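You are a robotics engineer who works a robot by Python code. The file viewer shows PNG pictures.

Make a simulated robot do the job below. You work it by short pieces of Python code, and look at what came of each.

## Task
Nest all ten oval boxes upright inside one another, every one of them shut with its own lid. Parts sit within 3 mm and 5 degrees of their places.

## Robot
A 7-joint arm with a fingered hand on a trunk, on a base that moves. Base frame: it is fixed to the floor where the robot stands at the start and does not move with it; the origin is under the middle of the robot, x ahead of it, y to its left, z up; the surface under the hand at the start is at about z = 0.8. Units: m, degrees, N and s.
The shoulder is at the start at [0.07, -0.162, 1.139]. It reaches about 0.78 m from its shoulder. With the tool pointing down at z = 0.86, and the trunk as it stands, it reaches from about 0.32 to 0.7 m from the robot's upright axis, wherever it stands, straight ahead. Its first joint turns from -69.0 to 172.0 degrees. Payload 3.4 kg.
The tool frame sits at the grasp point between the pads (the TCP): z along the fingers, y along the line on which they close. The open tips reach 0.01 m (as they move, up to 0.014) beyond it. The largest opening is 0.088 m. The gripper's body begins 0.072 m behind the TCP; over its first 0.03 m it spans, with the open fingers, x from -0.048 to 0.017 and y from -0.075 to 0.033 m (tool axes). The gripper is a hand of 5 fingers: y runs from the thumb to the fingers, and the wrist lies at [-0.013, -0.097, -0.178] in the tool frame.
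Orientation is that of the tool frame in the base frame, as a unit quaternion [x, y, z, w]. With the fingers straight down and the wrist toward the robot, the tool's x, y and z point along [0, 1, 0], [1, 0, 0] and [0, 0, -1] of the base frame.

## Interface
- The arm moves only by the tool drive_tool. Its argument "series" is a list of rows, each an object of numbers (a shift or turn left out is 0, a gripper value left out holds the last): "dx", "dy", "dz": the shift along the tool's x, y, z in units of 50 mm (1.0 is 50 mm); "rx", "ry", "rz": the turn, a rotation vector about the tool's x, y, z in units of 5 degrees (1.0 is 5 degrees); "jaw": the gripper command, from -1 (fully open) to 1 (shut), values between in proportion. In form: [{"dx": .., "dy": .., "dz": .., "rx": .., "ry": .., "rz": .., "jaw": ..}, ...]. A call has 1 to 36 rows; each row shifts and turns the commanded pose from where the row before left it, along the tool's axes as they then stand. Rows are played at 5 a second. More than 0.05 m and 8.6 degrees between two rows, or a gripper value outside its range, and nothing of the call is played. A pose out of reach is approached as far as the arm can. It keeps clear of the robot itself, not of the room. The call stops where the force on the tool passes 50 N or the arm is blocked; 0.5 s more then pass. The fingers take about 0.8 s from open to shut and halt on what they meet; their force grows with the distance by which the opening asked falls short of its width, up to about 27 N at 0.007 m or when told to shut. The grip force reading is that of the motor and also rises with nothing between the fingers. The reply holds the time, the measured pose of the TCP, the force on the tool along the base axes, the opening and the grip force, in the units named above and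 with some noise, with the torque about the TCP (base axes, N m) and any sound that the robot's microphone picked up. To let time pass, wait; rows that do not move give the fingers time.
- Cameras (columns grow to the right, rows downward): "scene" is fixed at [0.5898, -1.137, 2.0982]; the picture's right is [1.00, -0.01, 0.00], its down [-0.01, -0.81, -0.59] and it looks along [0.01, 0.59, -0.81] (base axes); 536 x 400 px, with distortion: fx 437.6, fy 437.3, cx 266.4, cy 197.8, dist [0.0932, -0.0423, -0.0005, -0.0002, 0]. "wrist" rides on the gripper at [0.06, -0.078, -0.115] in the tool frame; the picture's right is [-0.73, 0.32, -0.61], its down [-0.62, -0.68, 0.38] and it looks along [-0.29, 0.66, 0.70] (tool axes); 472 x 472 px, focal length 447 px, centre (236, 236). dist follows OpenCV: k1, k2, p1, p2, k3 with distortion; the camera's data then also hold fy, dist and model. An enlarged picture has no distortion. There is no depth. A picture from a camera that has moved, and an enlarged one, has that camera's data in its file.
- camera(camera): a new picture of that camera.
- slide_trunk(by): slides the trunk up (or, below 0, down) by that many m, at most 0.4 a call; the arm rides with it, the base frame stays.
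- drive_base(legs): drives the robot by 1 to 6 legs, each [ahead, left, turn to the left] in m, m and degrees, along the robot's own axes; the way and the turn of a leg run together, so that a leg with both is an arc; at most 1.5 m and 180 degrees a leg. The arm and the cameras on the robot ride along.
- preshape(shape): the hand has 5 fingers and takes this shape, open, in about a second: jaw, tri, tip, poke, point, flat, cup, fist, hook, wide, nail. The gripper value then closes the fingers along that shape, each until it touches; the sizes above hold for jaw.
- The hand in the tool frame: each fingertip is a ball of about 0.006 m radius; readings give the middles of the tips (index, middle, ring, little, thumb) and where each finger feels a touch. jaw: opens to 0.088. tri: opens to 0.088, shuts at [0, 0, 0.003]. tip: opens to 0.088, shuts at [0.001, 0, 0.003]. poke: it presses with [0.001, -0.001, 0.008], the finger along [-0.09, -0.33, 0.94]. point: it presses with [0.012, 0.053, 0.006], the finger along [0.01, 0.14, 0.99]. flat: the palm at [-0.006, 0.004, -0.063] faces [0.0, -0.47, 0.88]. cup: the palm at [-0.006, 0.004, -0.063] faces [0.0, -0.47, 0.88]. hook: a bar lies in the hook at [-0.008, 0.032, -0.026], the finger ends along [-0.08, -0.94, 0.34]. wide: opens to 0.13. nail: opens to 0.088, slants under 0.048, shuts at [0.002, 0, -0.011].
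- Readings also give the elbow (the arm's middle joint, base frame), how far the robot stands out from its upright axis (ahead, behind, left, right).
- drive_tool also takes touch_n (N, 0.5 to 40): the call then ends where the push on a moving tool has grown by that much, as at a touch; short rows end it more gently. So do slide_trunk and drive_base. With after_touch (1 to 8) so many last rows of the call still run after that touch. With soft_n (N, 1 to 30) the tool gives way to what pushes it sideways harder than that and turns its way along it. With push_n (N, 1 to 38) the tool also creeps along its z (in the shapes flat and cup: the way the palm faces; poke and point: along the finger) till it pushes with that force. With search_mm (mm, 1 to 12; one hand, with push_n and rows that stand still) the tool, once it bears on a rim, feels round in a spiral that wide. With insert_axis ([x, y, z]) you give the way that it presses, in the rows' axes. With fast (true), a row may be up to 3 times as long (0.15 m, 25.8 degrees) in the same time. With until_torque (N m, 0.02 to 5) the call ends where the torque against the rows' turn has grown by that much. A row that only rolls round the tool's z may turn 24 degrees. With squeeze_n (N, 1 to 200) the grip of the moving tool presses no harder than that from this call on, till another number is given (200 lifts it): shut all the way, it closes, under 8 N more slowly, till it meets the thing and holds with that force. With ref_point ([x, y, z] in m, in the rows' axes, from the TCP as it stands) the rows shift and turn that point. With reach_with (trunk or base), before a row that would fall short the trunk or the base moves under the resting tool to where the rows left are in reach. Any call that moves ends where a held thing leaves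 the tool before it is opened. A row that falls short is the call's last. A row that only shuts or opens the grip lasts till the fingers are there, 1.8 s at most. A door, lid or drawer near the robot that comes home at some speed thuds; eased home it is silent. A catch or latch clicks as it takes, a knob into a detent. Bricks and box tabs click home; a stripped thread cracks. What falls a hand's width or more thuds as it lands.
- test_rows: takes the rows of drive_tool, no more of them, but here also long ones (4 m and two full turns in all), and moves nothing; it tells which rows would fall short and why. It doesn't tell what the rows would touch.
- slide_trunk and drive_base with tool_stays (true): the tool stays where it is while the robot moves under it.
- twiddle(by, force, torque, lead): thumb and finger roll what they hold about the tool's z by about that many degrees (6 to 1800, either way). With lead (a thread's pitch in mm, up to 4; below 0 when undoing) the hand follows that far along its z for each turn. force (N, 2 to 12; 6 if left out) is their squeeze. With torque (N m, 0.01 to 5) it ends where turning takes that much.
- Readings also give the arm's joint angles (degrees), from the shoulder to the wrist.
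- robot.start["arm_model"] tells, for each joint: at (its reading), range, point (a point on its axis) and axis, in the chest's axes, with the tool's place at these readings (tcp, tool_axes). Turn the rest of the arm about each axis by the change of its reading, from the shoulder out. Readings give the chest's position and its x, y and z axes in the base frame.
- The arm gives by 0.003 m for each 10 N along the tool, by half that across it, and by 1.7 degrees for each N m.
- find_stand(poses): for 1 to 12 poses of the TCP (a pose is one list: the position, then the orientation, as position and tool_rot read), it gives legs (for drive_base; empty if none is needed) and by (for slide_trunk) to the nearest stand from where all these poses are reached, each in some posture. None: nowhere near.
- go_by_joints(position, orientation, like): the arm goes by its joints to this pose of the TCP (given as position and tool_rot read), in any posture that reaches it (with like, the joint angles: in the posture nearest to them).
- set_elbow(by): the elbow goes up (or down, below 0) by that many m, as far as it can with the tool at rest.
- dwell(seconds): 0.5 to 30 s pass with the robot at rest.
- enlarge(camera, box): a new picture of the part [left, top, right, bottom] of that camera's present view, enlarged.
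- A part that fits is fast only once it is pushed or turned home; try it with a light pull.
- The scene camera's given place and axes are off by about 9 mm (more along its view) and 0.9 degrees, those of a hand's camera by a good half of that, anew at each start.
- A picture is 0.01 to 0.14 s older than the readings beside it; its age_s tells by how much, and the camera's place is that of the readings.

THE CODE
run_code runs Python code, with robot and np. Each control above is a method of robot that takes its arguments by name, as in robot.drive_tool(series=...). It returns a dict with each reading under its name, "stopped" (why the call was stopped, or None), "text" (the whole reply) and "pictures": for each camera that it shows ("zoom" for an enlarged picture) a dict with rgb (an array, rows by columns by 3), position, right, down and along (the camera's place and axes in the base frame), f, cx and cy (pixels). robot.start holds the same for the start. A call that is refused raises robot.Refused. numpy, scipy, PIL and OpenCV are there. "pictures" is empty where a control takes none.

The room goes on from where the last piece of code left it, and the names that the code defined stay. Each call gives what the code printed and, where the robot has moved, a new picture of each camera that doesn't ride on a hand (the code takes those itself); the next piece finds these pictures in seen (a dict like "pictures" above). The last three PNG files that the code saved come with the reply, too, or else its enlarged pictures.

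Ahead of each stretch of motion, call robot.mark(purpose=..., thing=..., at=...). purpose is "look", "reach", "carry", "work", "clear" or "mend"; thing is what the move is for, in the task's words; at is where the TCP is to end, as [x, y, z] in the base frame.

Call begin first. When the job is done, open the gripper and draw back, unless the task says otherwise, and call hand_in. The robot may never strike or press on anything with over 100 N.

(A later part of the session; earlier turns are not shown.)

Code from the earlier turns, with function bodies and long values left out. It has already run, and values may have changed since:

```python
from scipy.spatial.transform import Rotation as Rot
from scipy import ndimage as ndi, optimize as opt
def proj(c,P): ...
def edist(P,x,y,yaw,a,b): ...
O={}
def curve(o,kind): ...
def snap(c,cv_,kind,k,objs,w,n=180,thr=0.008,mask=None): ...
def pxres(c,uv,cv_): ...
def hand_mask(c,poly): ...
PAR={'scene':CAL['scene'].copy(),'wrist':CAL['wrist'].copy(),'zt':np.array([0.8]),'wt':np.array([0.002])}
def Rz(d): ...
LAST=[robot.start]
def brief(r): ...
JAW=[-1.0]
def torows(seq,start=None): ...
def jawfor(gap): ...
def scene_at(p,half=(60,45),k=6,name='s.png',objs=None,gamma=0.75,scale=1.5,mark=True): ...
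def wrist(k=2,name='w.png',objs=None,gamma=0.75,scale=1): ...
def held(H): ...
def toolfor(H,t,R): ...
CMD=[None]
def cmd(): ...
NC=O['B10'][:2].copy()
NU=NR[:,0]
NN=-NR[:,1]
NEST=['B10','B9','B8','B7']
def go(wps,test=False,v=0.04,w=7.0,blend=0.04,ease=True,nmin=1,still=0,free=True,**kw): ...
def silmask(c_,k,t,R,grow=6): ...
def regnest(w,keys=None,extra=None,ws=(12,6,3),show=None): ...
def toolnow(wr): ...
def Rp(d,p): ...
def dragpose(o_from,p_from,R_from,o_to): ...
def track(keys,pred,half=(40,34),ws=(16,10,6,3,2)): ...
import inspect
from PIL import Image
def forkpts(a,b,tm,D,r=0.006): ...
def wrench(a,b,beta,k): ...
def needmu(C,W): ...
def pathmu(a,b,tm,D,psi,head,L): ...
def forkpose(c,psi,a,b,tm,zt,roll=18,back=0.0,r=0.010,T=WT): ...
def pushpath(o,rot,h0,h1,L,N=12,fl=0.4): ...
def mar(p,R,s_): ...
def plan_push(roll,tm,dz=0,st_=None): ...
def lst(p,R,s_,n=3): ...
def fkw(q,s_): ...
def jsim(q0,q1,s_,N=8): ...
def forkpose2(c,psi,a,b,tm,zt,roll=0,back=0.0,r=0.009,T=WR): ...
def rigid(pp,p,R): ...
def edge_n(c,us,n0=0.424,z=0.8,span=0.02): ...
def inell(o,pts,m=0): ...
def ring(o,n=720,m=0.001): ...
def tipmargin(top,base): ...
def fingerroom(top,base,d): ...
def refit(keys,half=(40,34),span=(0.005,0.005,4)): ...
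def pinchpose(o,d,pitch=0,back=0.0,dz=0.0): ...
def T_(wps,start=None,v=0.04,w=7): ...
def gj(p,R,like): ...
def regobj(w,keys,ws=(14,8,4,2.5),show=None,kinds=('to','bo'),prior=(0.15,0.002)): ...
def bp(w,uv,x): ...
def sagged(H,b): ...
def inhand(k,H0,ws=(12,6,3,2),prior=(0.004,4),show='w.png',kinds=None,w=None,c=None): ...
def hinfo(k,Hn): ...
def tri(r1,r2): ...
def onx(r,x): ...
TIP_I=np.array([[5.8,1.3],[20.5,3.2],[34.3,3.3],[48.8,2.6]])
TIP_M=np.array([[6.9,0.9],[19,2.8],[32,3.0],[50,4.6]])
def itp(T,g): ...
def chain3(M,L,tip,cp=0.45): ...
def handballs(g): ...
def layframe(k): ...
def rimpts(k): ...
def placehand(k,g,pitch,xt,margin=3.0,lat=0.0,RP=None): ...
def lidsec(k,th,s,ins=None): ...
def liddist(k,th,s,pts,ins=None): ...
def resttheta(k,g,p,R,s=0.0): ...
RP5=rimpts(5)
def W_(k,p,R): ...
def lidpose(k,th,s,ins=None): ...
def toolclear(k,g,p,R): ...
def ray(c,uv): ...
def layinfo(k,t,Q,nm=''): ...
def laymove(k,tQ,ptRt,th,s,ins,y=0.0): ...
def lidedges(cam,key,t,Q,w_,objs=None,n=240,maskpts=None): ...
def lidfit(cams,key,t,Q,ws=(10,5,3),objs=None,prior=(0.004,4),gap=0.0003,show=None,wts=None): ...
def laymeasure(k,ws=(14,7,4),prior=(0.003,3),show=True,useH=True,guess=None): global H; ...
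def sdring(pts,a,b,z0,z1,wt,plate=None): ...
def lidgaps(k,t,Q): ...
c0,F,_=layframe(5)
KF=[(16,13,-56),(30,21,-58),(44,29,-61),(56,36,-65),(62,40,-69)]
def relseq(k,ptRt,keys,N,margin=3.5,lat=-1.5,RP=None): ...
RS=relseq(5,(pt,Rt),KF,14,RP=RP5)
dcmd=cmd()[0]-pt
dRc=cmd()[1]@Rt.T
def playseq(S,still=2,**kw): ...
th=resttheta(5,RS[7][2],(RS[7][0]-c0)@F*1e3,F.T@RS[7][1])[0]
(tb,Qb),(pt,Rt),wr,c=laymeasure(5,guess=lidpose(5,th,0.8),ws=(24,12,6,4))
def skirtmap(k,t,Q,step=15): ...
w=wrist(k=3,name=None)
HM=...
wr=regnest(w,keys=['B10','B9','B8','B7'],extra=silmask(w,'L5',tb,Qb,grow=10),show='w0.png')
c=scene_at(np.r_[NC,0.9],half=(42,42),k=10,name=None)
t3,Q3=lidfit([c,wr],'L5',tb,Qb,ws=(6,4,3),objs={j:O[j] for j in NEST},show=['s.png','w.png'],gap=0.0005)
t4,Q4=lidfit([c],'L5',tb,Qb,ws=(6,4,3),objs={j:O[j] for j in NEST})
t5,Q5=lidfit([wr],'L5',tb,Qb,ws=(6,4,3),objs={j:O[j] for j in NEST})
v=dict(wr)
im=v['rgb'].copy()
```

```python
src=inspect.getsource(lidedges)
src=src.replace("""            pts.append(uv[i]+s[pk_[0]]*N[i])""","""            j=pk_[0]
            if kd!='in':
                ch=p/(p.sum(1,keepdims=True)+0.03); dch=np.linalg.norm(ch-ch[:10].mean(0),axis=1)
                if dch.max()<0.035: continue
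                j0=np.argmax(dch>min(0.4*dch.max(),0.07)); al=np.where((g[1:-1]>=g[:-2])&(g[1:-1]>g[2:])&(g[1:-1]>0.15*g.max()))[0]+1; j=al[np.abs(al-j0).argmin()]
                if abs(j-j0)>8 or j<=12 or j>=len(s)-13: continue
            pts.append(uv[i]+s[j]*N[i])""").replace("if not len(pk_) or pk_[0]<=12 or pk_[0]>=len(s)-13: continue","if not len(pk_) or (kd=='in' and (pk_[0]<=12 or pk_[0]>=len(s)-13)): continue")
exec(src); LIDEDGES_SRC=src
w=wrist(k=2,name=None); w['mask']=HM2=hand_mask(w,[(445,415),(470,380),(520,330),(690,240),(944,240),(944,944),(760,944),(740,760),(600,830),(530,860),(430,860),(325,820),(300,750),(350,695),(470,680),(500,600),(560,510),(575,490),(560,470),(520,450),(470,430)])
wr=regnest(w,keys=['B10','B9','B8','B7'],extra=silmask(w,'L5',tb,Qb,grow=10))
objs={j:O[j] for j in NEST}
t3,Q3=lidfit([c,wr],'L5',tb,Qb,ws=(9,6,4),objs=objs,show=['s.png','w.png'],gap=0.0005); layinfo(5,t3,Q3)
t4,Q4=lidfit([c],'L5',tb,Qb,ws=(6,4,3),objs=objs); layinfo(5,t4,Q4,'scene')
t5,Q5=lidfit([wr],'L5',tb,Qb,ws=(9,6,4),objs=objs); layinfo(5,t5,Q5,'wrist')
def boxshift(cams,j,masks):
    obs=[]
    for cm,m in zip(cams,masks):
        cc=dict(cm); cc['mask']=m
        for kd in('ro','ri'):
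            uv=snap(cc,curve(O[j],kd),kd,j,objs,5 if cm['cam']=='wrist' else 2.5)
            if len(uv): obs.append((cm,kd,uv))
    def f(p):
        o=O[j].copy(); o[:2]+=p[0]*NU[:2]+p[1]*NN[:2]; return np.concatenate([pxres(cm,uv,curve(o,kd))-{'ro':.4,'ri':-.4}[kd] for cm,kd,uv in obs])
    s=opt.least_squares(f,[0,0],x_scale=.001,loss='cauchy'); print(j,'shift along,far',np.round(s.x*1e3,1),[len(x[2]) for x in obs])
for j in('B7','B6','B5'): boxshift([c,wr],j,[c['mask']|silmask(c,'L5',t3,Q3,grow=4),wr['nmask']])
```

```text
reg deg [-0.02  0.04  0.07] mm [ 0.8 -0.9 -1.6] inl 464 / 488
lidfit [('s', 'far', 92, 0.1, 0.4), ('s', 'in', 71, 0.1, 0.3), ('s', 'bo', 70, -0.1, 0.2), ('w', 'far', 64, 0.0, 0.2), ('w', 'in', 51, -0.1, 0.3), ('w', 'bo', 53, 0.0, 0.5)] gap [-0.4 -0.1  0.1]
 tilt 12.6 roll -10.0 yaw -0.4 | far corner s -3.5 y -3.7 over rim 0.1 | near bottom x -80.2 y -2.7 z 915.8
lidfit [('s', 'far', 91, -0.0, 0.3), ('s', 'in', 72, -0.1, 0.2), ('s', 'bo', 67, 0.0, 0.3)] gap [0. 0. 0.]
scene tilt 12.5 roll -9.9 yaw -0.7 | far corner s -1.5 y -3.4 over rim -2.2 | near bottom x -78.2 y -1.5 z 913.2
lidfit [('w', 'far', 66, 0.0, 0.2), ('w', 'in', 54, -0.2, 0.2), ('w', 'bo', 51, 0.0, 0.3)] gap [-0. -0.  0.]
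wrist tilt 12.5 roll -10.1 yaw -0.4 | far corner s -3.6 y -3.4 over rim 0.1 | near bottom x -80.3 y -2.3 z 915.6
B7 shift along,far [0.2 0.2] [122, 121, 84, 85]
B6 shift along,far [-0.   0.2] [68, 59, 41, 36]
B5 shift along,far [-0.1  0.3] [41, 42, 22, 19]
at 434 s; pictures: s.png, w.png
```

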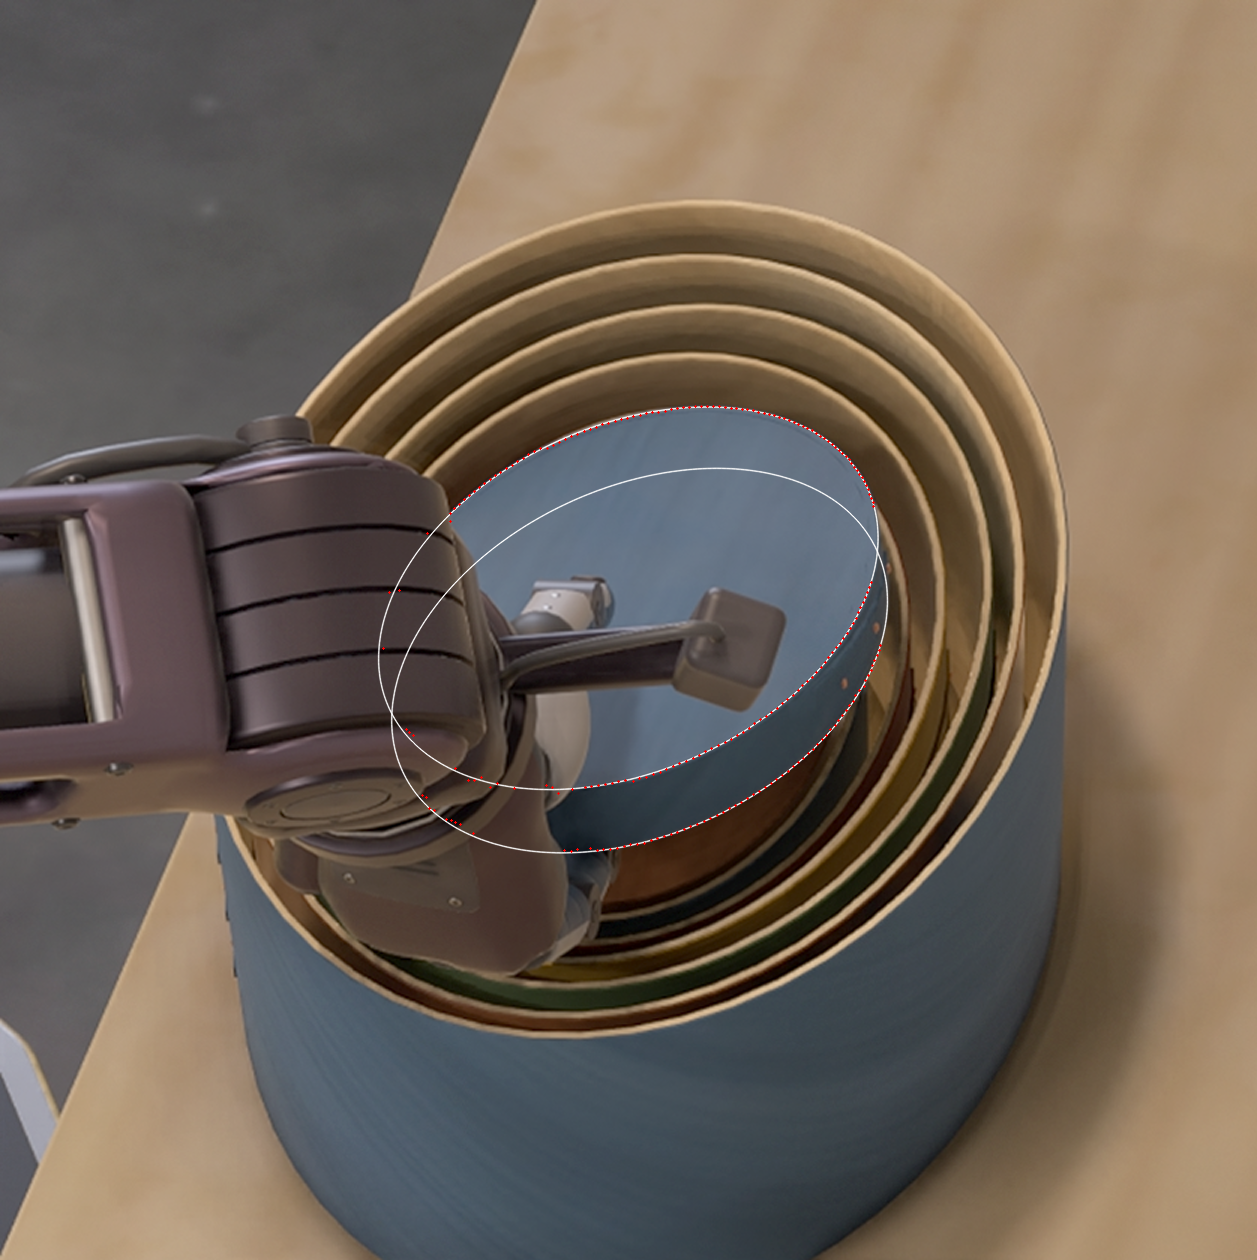

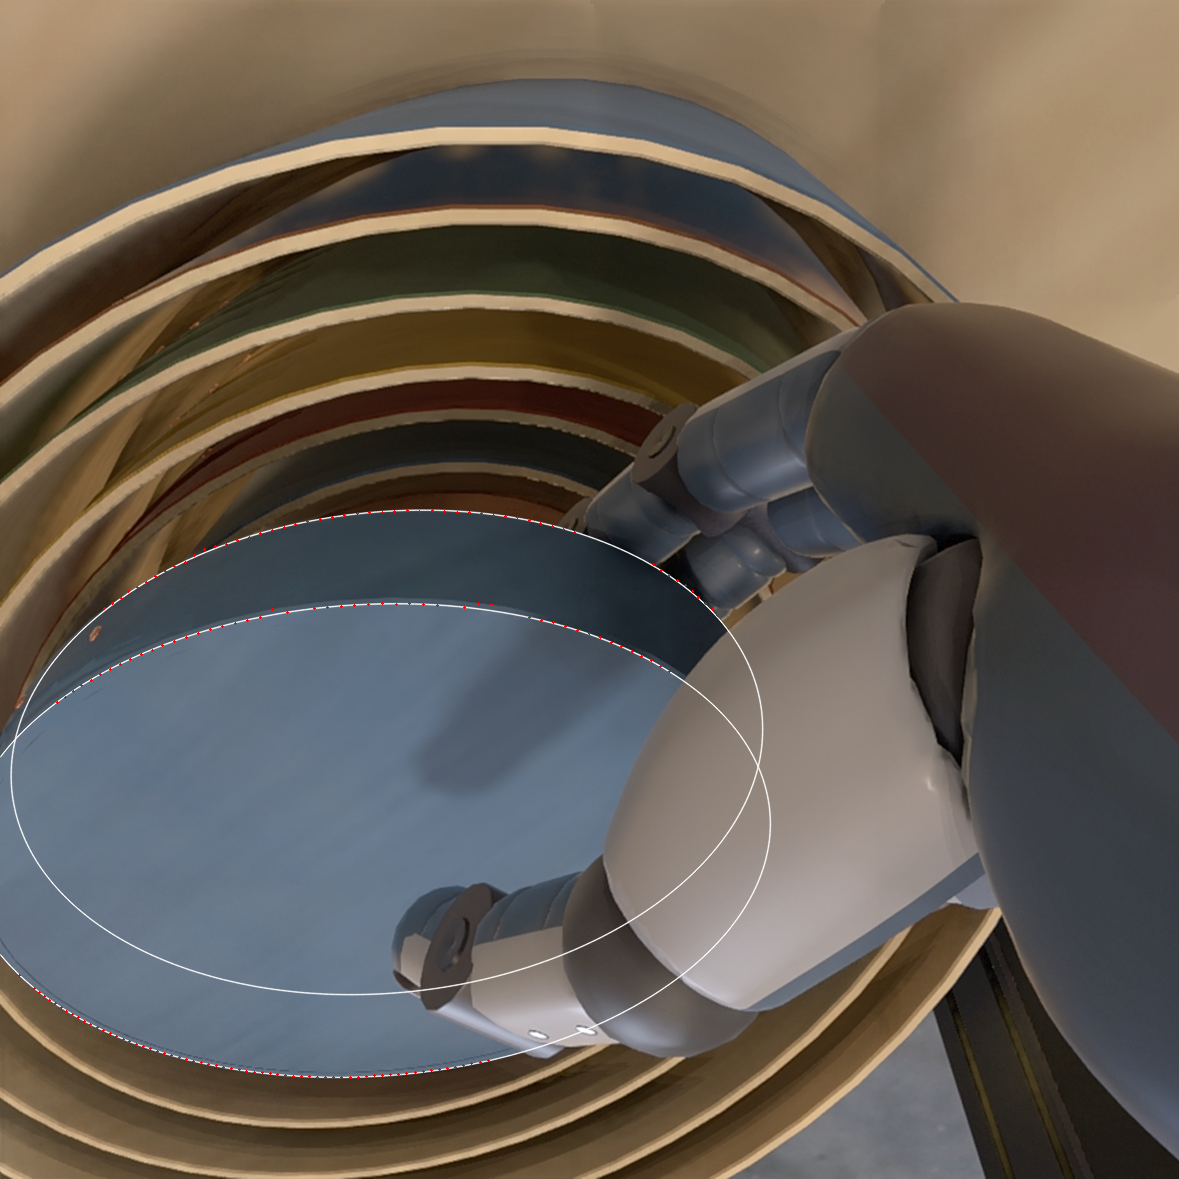

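```python
def Hfor(k,sag,ztop,x=-1.0,ymid=0.5):
    a,b,h=PAR['sL%d'%k]; B=np.radians(sag); ex=np.array([0,np.sin(B),np.cos(B)]); ez=np.array([0,-np.cos(B),np.sin(B)]); Q=np.c_[ex,np.cross(ez,ex),ez]
    D=(0.5-ztop)/1e3; top=np.array([x,ymid,0.5])/1e3+0.0017*ez-D*ex; return top+a*ex-h*ez,Q
Hn=Hfor(5,6,-21.3); hinfo('L5',Hn)
for th in(15,16,17,18):
    t,Q=lidpose(5,th,-3.5,0); t=t-F[:,1]*0.0028; p,R=toolfor(Hn,t,Q); print(th,np.round((p-c0)@F*1e3,1),toolclear(5,4,p,R))
pt,Rt=toolnow(wr); print('now',np.round((pt-c0)@F*1e3,1),np.round((pt-cmd()[0])*1e3,1))
t,Q=lidpose(5,17,-3.5,0); t=t-F[:,1]*0.0028; pg,Rg=toolfor(Hn,t,Q); plg=(pg-c0)@F*1e3; xg=(plg+F.T@Rg@np.r_[-1,6.3,1.1])[0]
xn=((pt-c0)@F*1e3+F.T@Rt@np.r_[-1,(itp(TIP_I,37)+itp(TIP_M,37))/2])[0]; print(xn,xg)
CS=[]
for g in(33,29,25,21,17,13,9):
    f=(37-g)/(37-9); q,R,*_=placehand(5,g,25+(11-25)*f,xn+(xg-xn)*min(1,1.3*f),margin=3.5,lat=-1.5+(plg[1]+1.5)*f,RP=RP5); q[2]=max(q[2],931+(plg[2]-931)*f); CS.append((*W_(5,q,R),g)); print(g,np.round(q,1),resttheta(5,g,q,R,s=-3.5))
```

```text
in hand: apex top [ -1.   -3.5 -21. ] sag 6.0 yaw 0.0 roll 0.0
15 [-53.7  -3.8 932.9] (-3.2, 2)
16 [-52.8  -3.8 935. ] (-0.0, 2)
17 [-51.9  -3.8 937.2] (3.3, 2)
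18 [-50.9  -3.8 939.3] (6.6, 2)
now [-51.3  -1.9 932. ] [-0.6  0.  -1.3]
-59.02151383609616 -52.00904450802389
33 [-51.6  -1.8 931.9] (np.float64(18.4), 0, 18, array([ 9.3, 18.9]))
29 [-51.8  -2.2 932.8] (np.float64(19.0), 0, 18, array([ 9.3, 16.6]))
25 [-51.7  -2.5 933.6] (np.float64(19.8), 0, 18, array([ 9.1, 13.5]))
21 [-51.5  -2.8 934.5] (np.float64(20.6), 0, 17, array([ 8.7, 10.3]))
17 [-51.   -3.1 935.4] (np.float64(21.4), 0, 17, array([8. , 7.2]))
13 [-51.2  -3.5 936.3] (np.float64(22.4), 0, 18, array([7.8, 3.2]))
9 [-51.7  -3.8 937.3] (np.float64(23.6), 0, 18, array([ 8.5, -1.2]))
at 434 s; pictures: none, as the robot has not moved
```

```python
dcmd=np.array([0.8,0.1,1.2])/1e3
robot.mark(purpose='mend',thing='lid 5: its far skirt sits on the rim',at=[float(x) for x in pg])
r=playseq(CS+[(pg,Rg,0.0),(pg,Rg,0.0)],still=2)
H=Hn
def wmask(w):
    m=hand_mask(w,[(445,415),(470,380),(520,330),(690,240),(944,240),(944,944),(800,944),(780,730),(600,790),(530,800),(460,770),(450,735),(365,695),(355,630),(400,585),(480,590),(500,560),(530,520),(490,500),(440,475)])
    return m
def laymeasure(k,ws=(14,7,4),prior=(0.003,3),show=True,guess=None,mask=None):
    global H
    key='L%d'%k; w=wrist(name=None); w['mask']=wmask(w) if mask is None else mask(w); t,Q=guess or held(H); wr=regnest(w,keys=[j for j in NEST if j[0]=='B'],extra=silmask(w,key,t,Q,grow=14)); pt,Rt=toolnow(wr); t0,Q0=guess or (pt+Rt@H[0],Rt@H[1])
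    objs={j:O[j] for j in NEST}; c=scene_at(np.r_[NC,t0[2]+0.01],half=(42,42),name=None)
    tb,Qb=lidfit([c,wr],key,t0,Q0,ws=ws,prior=prior,objs=objs,show=['s.png','w.png'] if show else None,gap=0.0004)
    for nm,t,Q in(('guess',t0,Q0),('both',tb,Qb)): layinfo(k,t,Q,nm)
    H=(Rt.T@(tb-pt),Rt.T@Qb); hinfo(key,H); print('true-cmd',np.round((pt-cmd()[0])*1e3,1),'hand clear',toolclear(k,max(LAST[0]['finger_gap']*1e3,9)-5*(LAST[0]['finger_force']>10),pt,Rt),lidgaps(k,tb,Qb))
    return (tb,Qb),(pt,Rt),wr,c
(tb,Qb),(pt,Rt),wr,c=laymeasure(5,ws=(26,14,7,4),prior=(0.004,5))
```

```text
t 437.5 stop None p [0.5181, -0.1784, 0.9382] yaw -105.0 zaxis [ 0.249  0.95  -0.19 ] F [0.2, 0.6, -0.1] T [-0.02, 0.02, -0.03] gap 0.0063 ff 27.1
   q [25.0, 63.3, -44.1, 80.3, -67.6, 59.9, -85.0] base [0.0675, 0.091, 0.1] chest [0.0666, 0.0867, 1.2961] {'mean force': [-0.39, -0.11, -0.08], 'touch': [[0.0091, 0.0026, 0.0025], [-0.006, 0.004, 0.0024], None, None, [0.0015, -0.0015, 0.0007]], "joints allow a turn about the tool's z of": [30.0, -70.0]}
   tips [[0.0079, 0.0057, 0.0023], [-0.0063, 0.0073, 0.0023], [-0.0208, -0.0051, -0.0549], [-0.0312, -0.0047, -0.0585], [0.0014, -0.004, -0.0002]]
reg deg [-0.01  0.11  0.1 ] mm [ 0.2 -1.  -0.6] inl 792 / 830
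lidfit [('s', 'far', 120, 0.0, 0.1), ('s', 'in', 80, 0.0, 0.2), ('s', 'bo', 37, -0.2, 0.2), ('w', 'far', 120, 0.0, 0.2), ('w', 'in', 43, -0.2, 0.4), ('w', 'bo', 34, 0.3, 0.4)] gap [-0.1 -0.   0. ]
guess tilt 16.9 roll 0.1 yaw 0.2 | far corner s -3.4 y -2.4 over rim 0.3 | near bottom x -77.1 y -3.0 z 927.3
both tilt 18.9 roll -2.4 yaw -0.5 | far corner s -7.0 y -0.9 over rim -3.5 | near bottom x -79.0 y 0.4 z 928.6
in hand: apex top [ -5.2  -4.3 -22.5] sag 8.0 yaw 0.7 roll -2.3
true-cmd [-0.7 -0.1 -1. ] hand clear (3.4, 2) [('B5', 0.2, [51.0, 36.0, 882.0]), ('B6', 5.0, [28.0, 56.0, 888.0])]
at 438 s; pictures: scene, s.png, w.png
```

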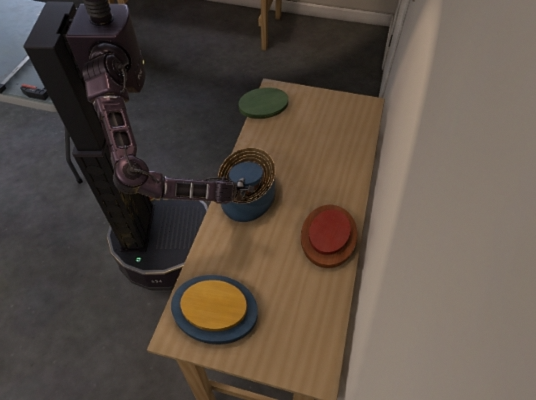

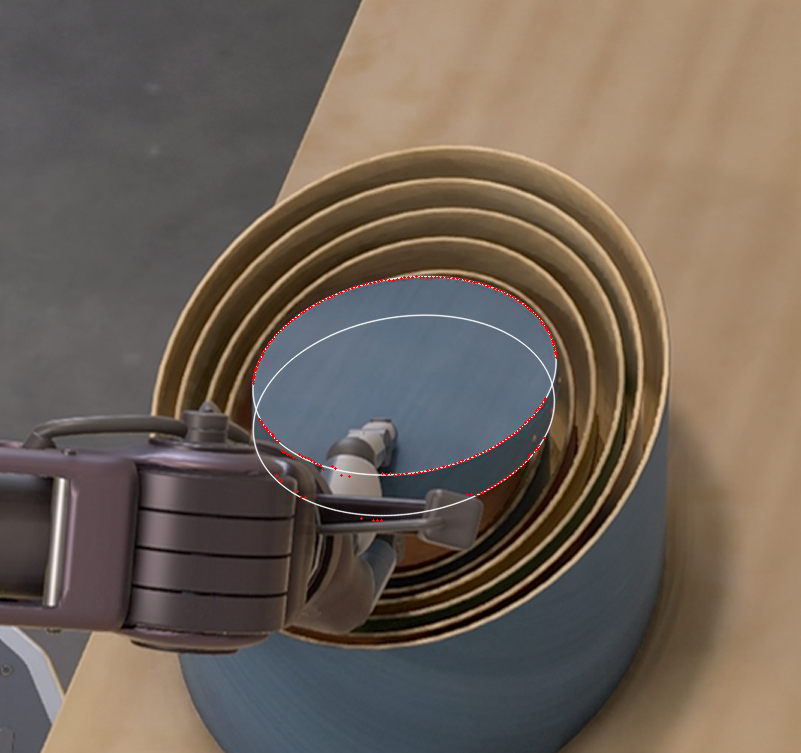

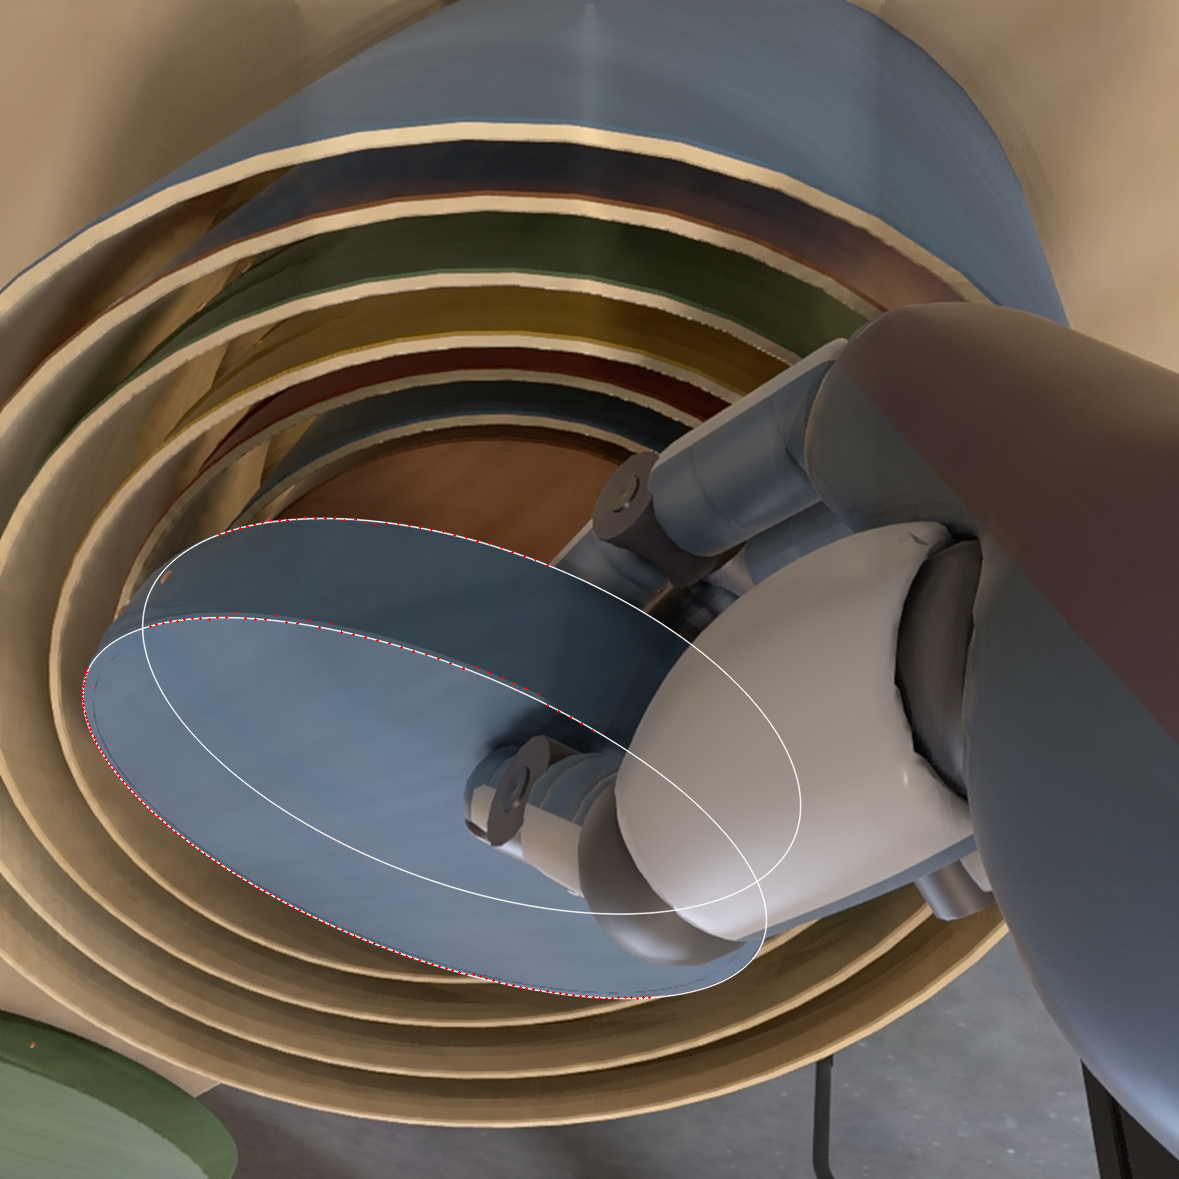

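```python
pc,Rc=cmd()
p,R,pn,Rn=laymove(5,(tb,Qb),(pt,Rt),18.5,1.8,-7,y=-0.3)
r=go([(pc+[0,0,0.010],Rc),(p,R)],v=0.006,w=1.5,blend=0.004,still=2,free=False); print(r['fingertips'],r.get('touch'))
(tb,Qb),(pt,Rt),wr,c=laymeasure(5,ws=(16,8,4))
```

```text
t 439.5 stop None p [0.5217, -0.1706, 0.947] yaw -118.3 zaxis [ 0.252  0.95  -0.182] F [0.5, 1.0, -0.4] T [0.03, 0.0, -0.03] gap 0.0067 ff 26.6
   q [26.8, 62.9, -44.5, 80.8, -67.5, 61.8, -81.5] base [0.0675, 0.091, 0.1] chest [0.0667, 0.0868, 1.2961] {'mean force': [-0.19, 0.08, -0.14], 'touch': [[0.006, 0.0039, 0.0032], [-0.0076, 0.004, 0.0032], None, None, [0.001, -0.001, 0.0]], "joints allow a turn about the tool's z of": [30.0, -80.0]}
   rows 8 err mm [ 0.7  0.5 -0.7] deg [ 0.09  0.06 -0.1 ]
[[0.004, 0.0077, 0.0018], [-0.009, 0.0075, 0.0019], [-0.0218, -0.0037, -0.055], [-0.0304, -0.0041, -0.0591], [0.0004, -0.0042, -0.0001]] [[0.006, 0.0039, 0.0032], [-0.0076, 0.004, 0.0032], None, None, [0.001, -0.001, 0.0]]
reg deg [0.14 0.09 0.12] mm [-0.1  0.2 -0.8] inl 857 / 872
lidfit [('s', 'far', 119, -0.1, 0.1), ('s', 'in', 74, -0.0, 0.2), ('s', 'bo', 34, -0.2, 0.3), ('w', 'far', 137, 0.1, 0.3), ('w', 'in', 42, -0.3, 0.8), ('w', 'bo', 32, 0.4, 0.6)] gap [-0.2  0.   0.1]
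guess tilt 18.4 roll 0.1 yaw -0.1 | far corner s 1.7 y -0.7 over rim 6.8 | near bottom x -70.9 y -0.5 z 937.4
both tilt 18.9 roll 3.2 yaw 1.3 | far corner s 1.3 y 4.3 over rim 5.3 | near bottom x -70.7 y 1.0 z 937.4
in hand: apex top [ -5.7  -4.2 -22.2] sag 8.6 yaw -0.6 roll 0.5
true-cmd [-0.5 -0.4 -1.5] hand clear (15.4, 2) [('B5', 5.1, [73.0, -6.0, 882.0]), ('B6', 2.5, [71.0, 26.0, 890.0])]
at 440 s; pictures: scene, s.png, w.png
```

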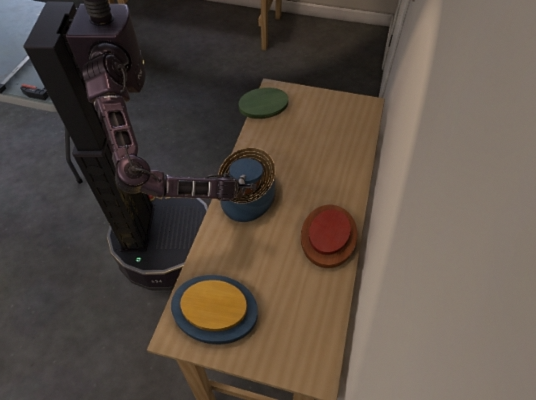

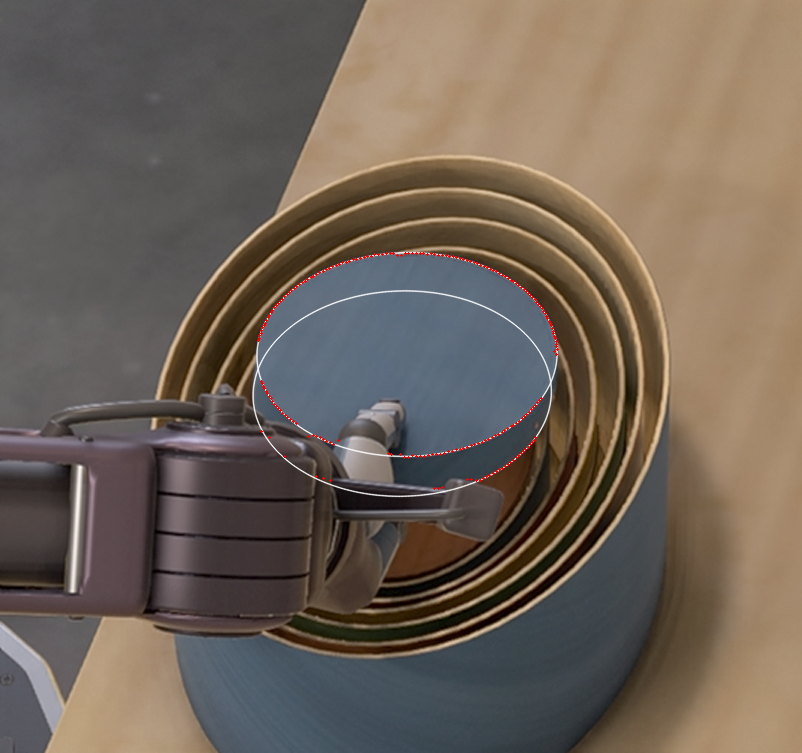

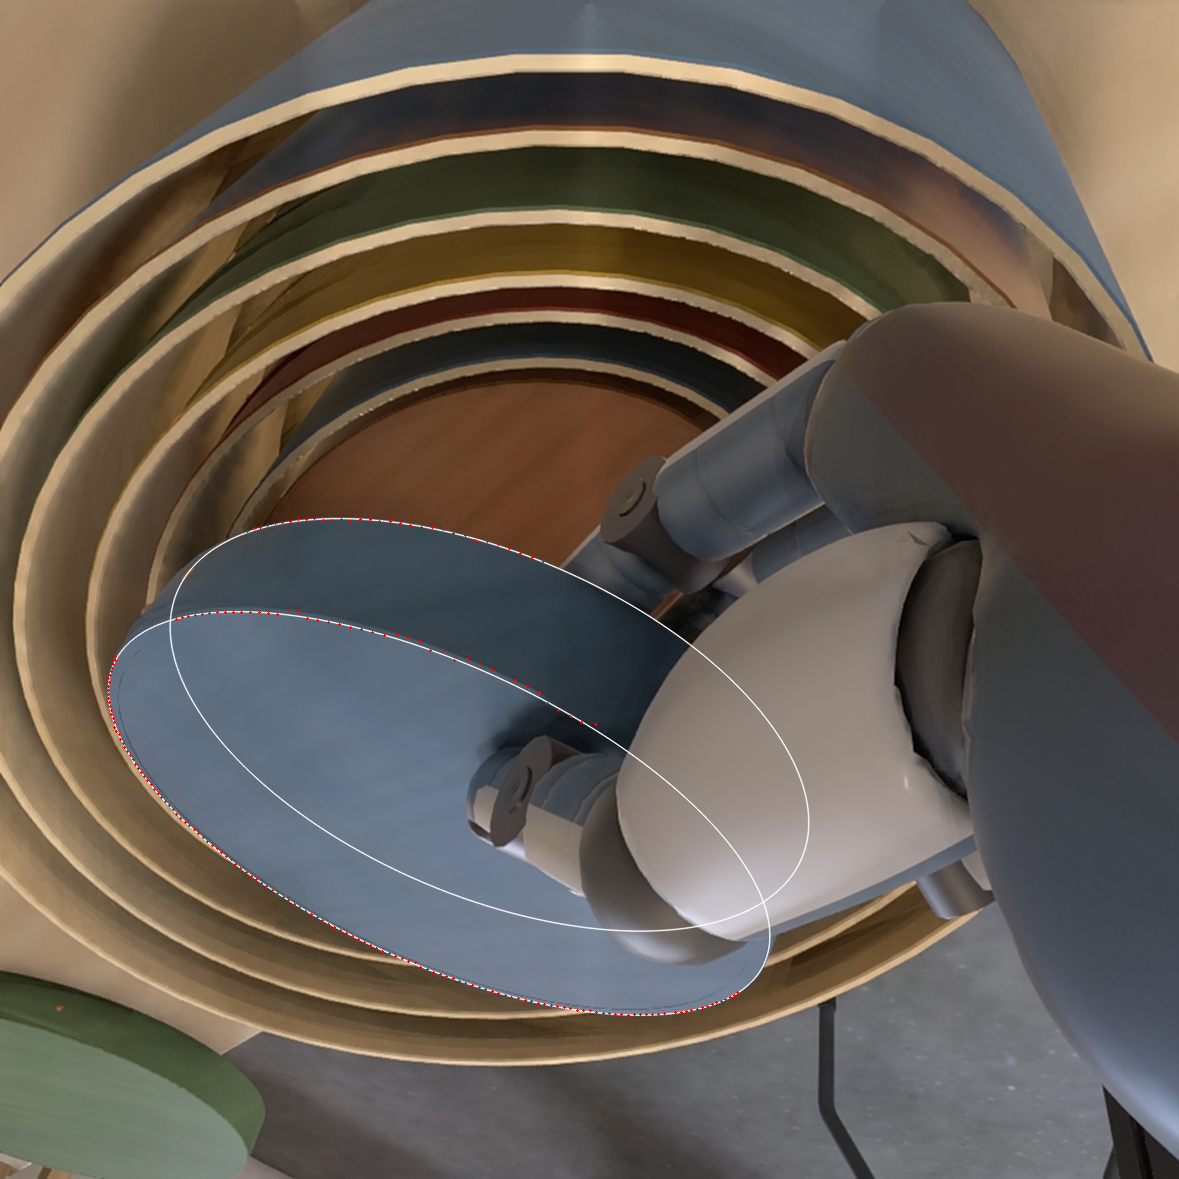

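```python
robot.mark(purpose='carry',thing='lid 5',at=[float(x) for x in pn])
p1_,R1_,_,_=laymove(5,(tb,Qb),(pt,Rt),19,1.7,-3,y=-0.3)
p,R,pn,Rn=laymove(5,(tb,Qb),(pt,Rt),19,1.5,6,y=-0.3); print(toolclear(5,4,pn,Rn))
r=go([(p1_,R1_),(p,R)],v=0.004,w=1.2,blend=0.002,still=2,free=False); print(r['fingertips'],r.get('touch'))
(tb,Qb),(pt,Rt),wr,c=laymeasure(5,ws=(16,8,4))
```

```text
(4.1, 2)
t 441.4 stop None p [0.5214, -0.1719, 0.9361] yaw -100.3 zaxis [ 0.262  0.948 -0.181] F [-0.6, -0.6, 0.8] T [0.0, -0.03, 0.0] gap 0.0075 ff 27.0
   q [24.7, 62.5, -44.0, 80.9, -68.2, 58.1, -84.6] base [0.0675, 0.091, 0.1] chest [0.0667, 0.0868, 1.2961] {'mean force': [0.27, 0.15, 0.04], 'touch': [[0.0033, 0.004, 0.002], [-0.0078, 0.0034, 0.0027], None, None, [-0.001, -0.001, -0.0003]], "joints allow a turn about the tool's z of": [30.0, -70.0]}
   rows 9 err mm [-0.5 -0.7 -0.8] deg [ 0.08 -0.11  0.18]
[[0.003, 0.0068, 0.0016], [-0.0092, 0.0062, 0.0015], [-0.0218, -0.0037, -0.055], [-0.0304, -0.0041, -0.0591], [0.0004, -0.0042, -0.0001]] [[0.0033, 0.004, 0.002], [-0.0078, 0.0034, 0.0027], None, None, [-0.001, -0.001, -0.0003]]
reg deg [0.14 0.14 0.19] mm [-1.  -0.1 -0.8] inl 929 / 992
lidfit [('s', 'far', 119, -0.1, 0.2), ('s', 'in', 83, 0.1, 0.1), ('s', 'bo', 48, -0.2, 1.5), ('w', 'far', 144, -0.0, 0.2), ('w', 'in', 41, -0.2, 0.7), ('w', 'bo', 30, 0.3, 0.5)] gap [-0.2  0.   0.1]
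guess tilt 19.0 roll -0.2 yaw 0.1 | far corner s 1.3 y 0.8 over rim -6.5 | near bottom x -70.7 y 0.5 z 925.8
both tilt 17.7 roll 3.0 yaw -0.7 | far corner s 2.3 y 0.4 over rim -3.1 | near bottom x -70.8 y 2.0 z 926.0
in hand: apex top [ -6.1  -4.4 -22.6] sag 7.4 yaw 0.1 roll 4.1
true-cmd [-1.4 -0.3 -1.9] hand clear (3.4, 2) [('B5', 1.8, [64.0, -28.0, 881.0]), ('B6', 0.6, [54.0, 43.0, 889.0])]
at 441 s; pictures: scene, s.png, w.png
```

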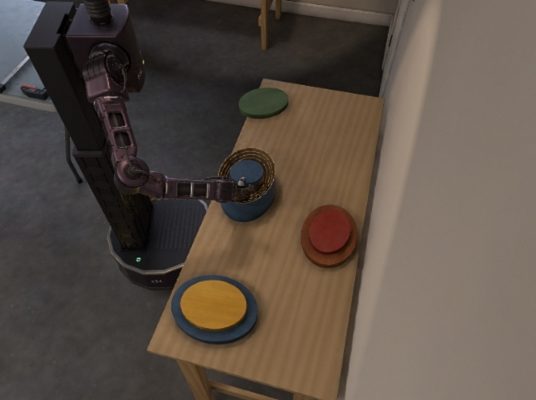

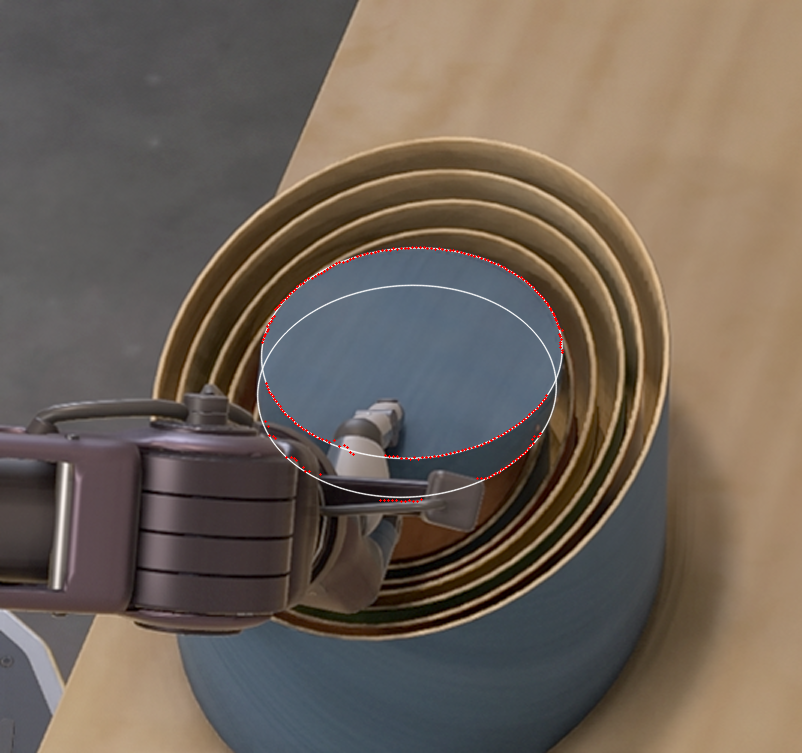

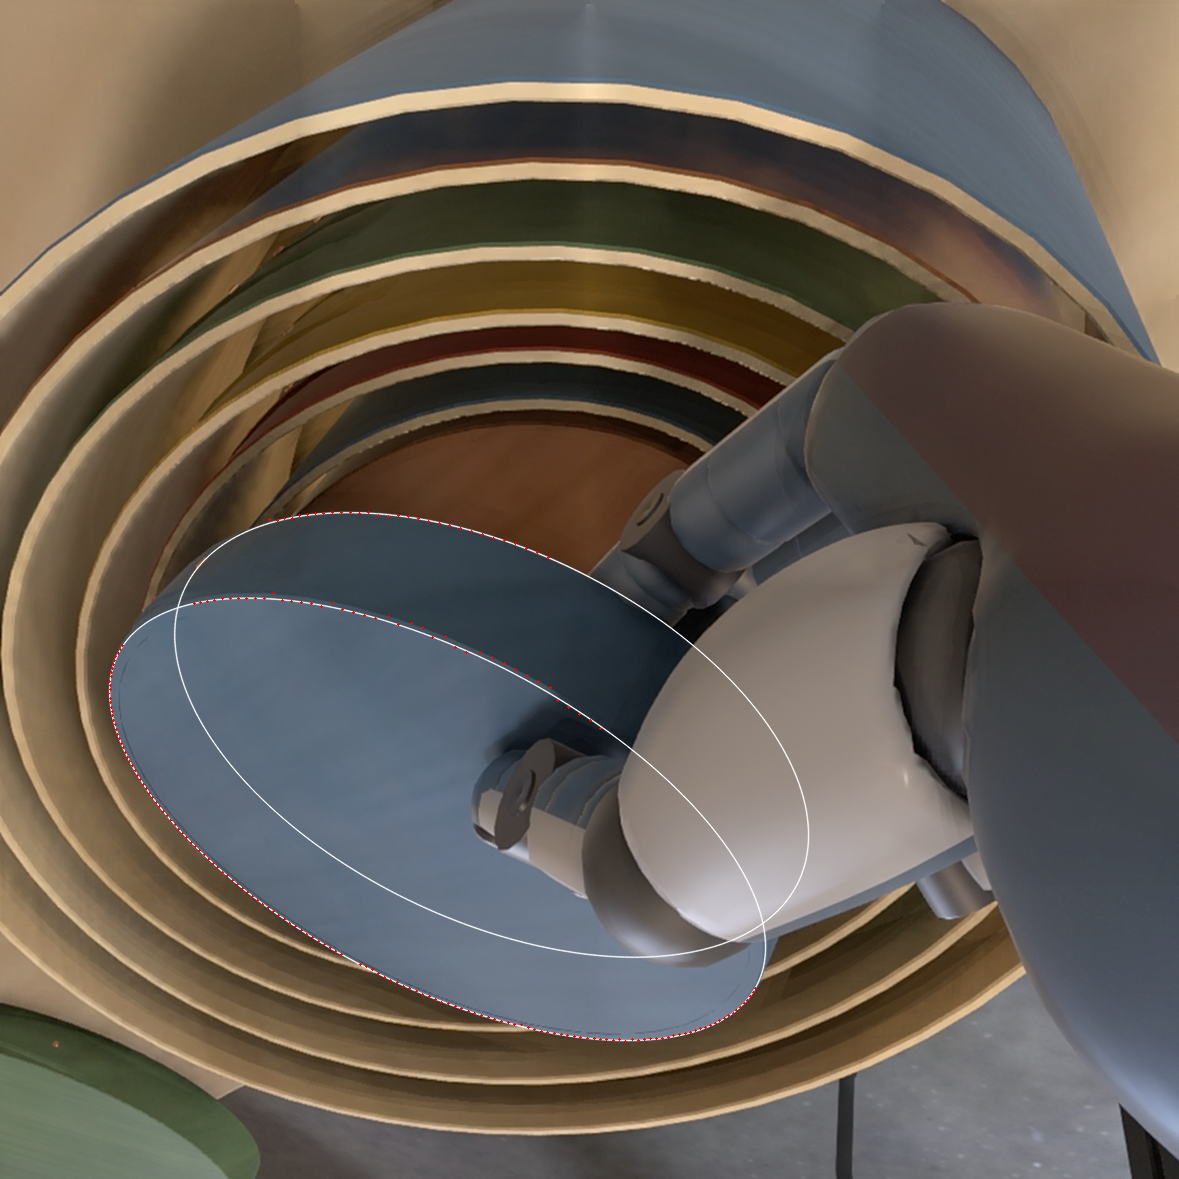

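```python
skirtmap(5,tb,Qb)
def roomiest(k,th,ins):
    def f(p):
        t,Q=lidpose(k,th,p[0],ins); c0,F,_=layframe(k); tn=t-Q[:,0]*PAR['sL%d'%k][0]; Q2=Rz(p[2])@Q; t2=t+F[:,1]*p[1]/1e3
        a,b,h=PAR['sL%d'%k]; tt=np.linspace(-1.7,1.7,120); o=O['B%d'%k]; o2=O['B%d'%(k+1)]
        pi_=t2+np.c_[(a-.0018)*np.cos(tt),(b-.0018)*np.sin(tt),0*tt]@Q2.T; po=t2+np.c_[a*np.cos(tt),b*np.sin(tt),0*tt]@Q2.T; pm=po+Q2[:,2]*np.clip((o2[6]-po[:,2])/Q2[2,2],0,h)[:,None]
        d1=edist(pi_,*o[:5])[pi_[:,2]<o[6]+0.002]; d2=(-edist(pm,*o2[:5])-0.0017)[po[:,2]<o2[6]+0.002]
        return -min(d1.min(),d2.min())*1e3+0.05*abs(p[2])
    s=opt.minimize(f,[1.5,-0.3,-0.3],method='Nelder-Mead',options=dict(xatol=.02,fatol=.01)); return np.round(s.x,1),round(-s.fun,2)
for th,ins in((18,3),(18,6),(17,10),(16,None),(14,None),(10,None),(6,None)): print(th,ins,roomiest(5,th,ins))
```

```text
-180 z over rim   43.2  inner corner outside own wall  -4.2  room to next wall: bottom  13.0 at its rim  13.0
 -165 z over rim   41.7  inner corner outside own wall  -4.0  room to next wall: bottom  12.7 at its rim  12.7
 -150 z over rim   38.6  inner corner outside own wall  -3.0  room to next wall: bottom  11.1 at its rim  11.1
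 -135 z over rim   34.3  inner corner outside own wall  -1.6  room to next wall: bottom   9.2 at its rim   9.2
 -120 z over rim   29.1  inner corner outside own wall  -0.3  room to next wall: bottom   7.5 at its rim   7.5
 -105 z over rim   23.2  inner corner outside own wall   0.7  room to next wall: bottom   6.3 at its rim   6.3
  -90 z over rim   17.1  inner corner outside own wall   1.4  room to next wall: bottom   5.6 at its rim   5.6
  -75 z over rim   11.2  inner corner outside own wall   1.7  room to next wall: bottom   5.4 at its rim   5.4
  -60 z over rim    5.9  inner corner outside own wall   1.9  room to next wall: bottom   5.6 at its rim   5.4
  -45 z over rim    1.6  inner corner outside own wall   1.8  room to next wall: bottom   5.9 at its rim   4.7
  -30 z over rim   -1.5  inner corner outside own wall   1.8  room to next wall: bottom   6.2 at its rim   3.7
  -15 z over rim   -3.1  inner corner outside own wall   1.9  room to next wall: bottom   6.0 at its rim   2.8
    0 z over rim   -3.1  inner corner outside own wall   2.3  room to next wall: bottom   5.0 at its rim   1.9
   15 z over rim   -1.5  inner corner outside own wall   3.0  room to next wall: bottom   3.5 at its rim   1.2
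   30 z over rim    1.5  inner corner outside own wall   3.6  room to next wall: bottom   1.9 at its rim   0.9
   45 z over rim    5.8  inner corner outside own wall   4.2  room to next wall: bottom   0.8 at its rim   0.7
   60 z over rim   11.1  inner corner outside own wall   4.4  room to next wall: bottom   0.2 at its rim   0.2
   75 z over rim   16.9  inner corner outside own wall   4.4  room to next wall: bottom   0.2 at its rim   0.2
   90 z over rim   23.0  inner corner outside own wall   3.9  room to next wall: bottom   0.9 at its rim   0.9
  105 z over rim   28.9  inner corner outside own wall   3.0  room to next wall: bottom   2.1 at its rim   2.1
  120 z over rim   34.2  inner corner outside own wall   1.8  room to next wall: bottom   3.9 at its rim   3.9
  135 z over rim   38.5  inner corner outside own wall   0.2  room to next wall: bottom   6.3 at its rim   6.3
  150 z over rim   41.6  inner corner outside own wall  -1.6  room to next wall: bottom   9.0 at its rim   9.0
  165 z over rim   43.2  inner corner outside own wall  -3.2  room to next wall: bottom  11.6 at its rim  11.6
18 3 (array([ 1.8, -0.3, -0.3]), np.float64(1.79))
18 6 (array([ 1.4, -0.3, -0.3]), np.float64(1.37))
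17 10 (array([ 1. , -0.4, -0.3]), np.float64(0.9))
16 None (array([ 0.6, -0.4, -0.3]), np.float64(0.52))
14 None (array([ 0.9, -0.4, -0.3]), np.float64(0.79))
10 None (array([ 1.4, -0.3, -0.3]), np.float64(1.31))
6 None (array([ 1.9, -0.3, -0.3]), np.float64(1.74))
at 441 s; pictures: none, as the robot has not moved
```

```python
def tipmid(g): return np.r_[-1,(itp(TIP_I,g)+itp(TIP_M,g))/2]
def placehand2(k,g,pitch,xt,yt,roll,margin=3.0,RP=None):
    B=handballs(g); R=Rp(0,pitch)@Rz(roll); q=B[:,:3]@R.T; tipm=R@tipmid(g)
    p=np.array([xt-tipm[0],yt-tipm[1],0]); RP=rimpts(k) if RP is None else RP; d2=((q[:,None,:2]+p[:2]-RP[None,:,:2])**2).sum(-1); rr=(B[:,3,None]+margin)**2
    z=np.where(d2<rr,RP[None,:,2]+np.sqrt(np.maximum(rr-d2,0))-q[:,2,None],-1e9); p[2]=z.max(); i,j=np.unravel_index(z.argmax(),z.shape)
    return p,R,int(B[i,4]),RP[j],p+tipm
def relseq(k,ptRt,keys,gs,margin=3.5,RP=None):
    """keys: (gap,pitch,xt,yt,roll); starts at the pose given"""
    c0,F,_=layframe(k); pt,Rt=ptRt; pl=(pt-c0)@F*1e3; Rl=F.T@Rt; p0_=np.degrees(-np.arcsin(Rl[2,2])); tp=pl+Rl@tipmid(4); r0=np.degrees(np.arctan2(*(Rp(0,p0_).T@Rl)[1::-1,0]))
    K=np.array([(4,p0_,tp[0],tp[1],r0)]+[(g,pi_,tp[0]+dx,yt,ro) for g,pi_,dx,yt,ro in keys],float); RP=rimpts(k) if RP is None else RP; print('start',np.round(K[0],1))
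    q0,R0_,*_=placehand2(k,*K[0],margin=margin,RP=RP); dp=pl-q0; dr=Rot.from_matrix(Rl@R0_.T).as_rotvec(); out=[]
    for g in gs:
        q,R,part,rp,tp_=placehand2(k,g,*[np.interp(g,K[:,0],K[:,i]) for i in(1,2,3,4)],margin=margin,RP=RP); f=max(0,1-(g-4)/22); q=q+f*dp; R=Rot.from_rotvec(f*dr).as_matrix()@R
        out.append((*W_(k,q,R),g)); print(round(g),np.round(q,1),'tip',np.round(tp_,1),part,toolclear(k,g,*out[-1][:2]),resttheta(k,g,q,R)[:3])
    return out
pS=pt+F@np.array([-0.4,-1.7,0])/1e3
RS=relseq(5,(pS,Rt),[(9,11,0,-3.0,0),(14,12.5,0,-3.5,2),(22,17,-1.5,-4.3,5),(32,23,-5,-4.3,8),(44,30,-11,-4.3,8),(56,36,-18,-4.3,8),(62,40,-24,-4.3,8)],np.arange(10,63,4),RP=RP5)
```

```text
start [  4.   10.4 -44.2  -6.1  -0.8]
10 [-43.9  -4.2 933.6] tip [-44.2  -3.1 923.5] 2 (3.5, 2) (np.float64(22.2), 0, 27)
14 [-43.5  -4.9 930.9] tip [-44.2  -3.5 918.5] 2 (3.5, 2) (np.float64(20.0), 1, 27)
18 [-43.5  -5.8 927. ] tip [-45.   -3.9 912.4] 2 (3.5, 2) (np.float64(18.0), 0, 14)
22 [-43.3  -6.8 925.7] tip [-45.7  -4.3 908.9] 1 (3.5, 1) (np.float64(17.2), 0, 15)
26 [-43.6  -7.4 925.4] tip [-47.1  -4.3 906.6] 1 (3.5, 1) (np.float64(17.0), 0, 15)
30 [-43.5  -8.  925.7] tip [-48.5  -4.3 905.1] 1 (3.5, 1) (np.float64(17.0), 0, 15)
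34 [-43.6  -8.5 926.2] tip [-50.2  -4.3 904. ] 1 (3.5, 1) (np.float64(17.0), 0, 16)
38 [-43.8  -8.8 926.1] tip [-52.2  -4.3 902.4] 1 (3.5, 1) (np.float64(16.8), 0, 16)
42 [-43.9  -9.1 925.4] tip [-54.2  -4.3 900.1] 1 (3.5, 1) (np.float64(16.4), 0, 16)
46 [-44.1  -9.4 924.4] tip [-56.4  -4.3 897.9] 1 (3.5, 1) (np.float64(15.8), 0, 17)
50 [-44.4  -9.7 923.8] tip [-58.7  -4.3 896. ] 1 (3.5, 1) (np.float64(15.2), 0, 17)
54 [-44.6 -10.  923.4] tip [-61.1  -4.3 894.3] 1 (3.5, 1) (np.float64(14.8), 0, 18)
58 [-45.3 -10.3 923.3] tip [-64.2  -4.3 893.1] 1 (3.5, 1) (np.float64(14.2), 0, 19)
62 [-46.5 -10.6 924. ] tip [-68.2  -4.3 893. ] 1 (3.5, 1) (np.float64(13.8), 1, 22)
at 441 s; pictures: none, as the robot has not moved
```

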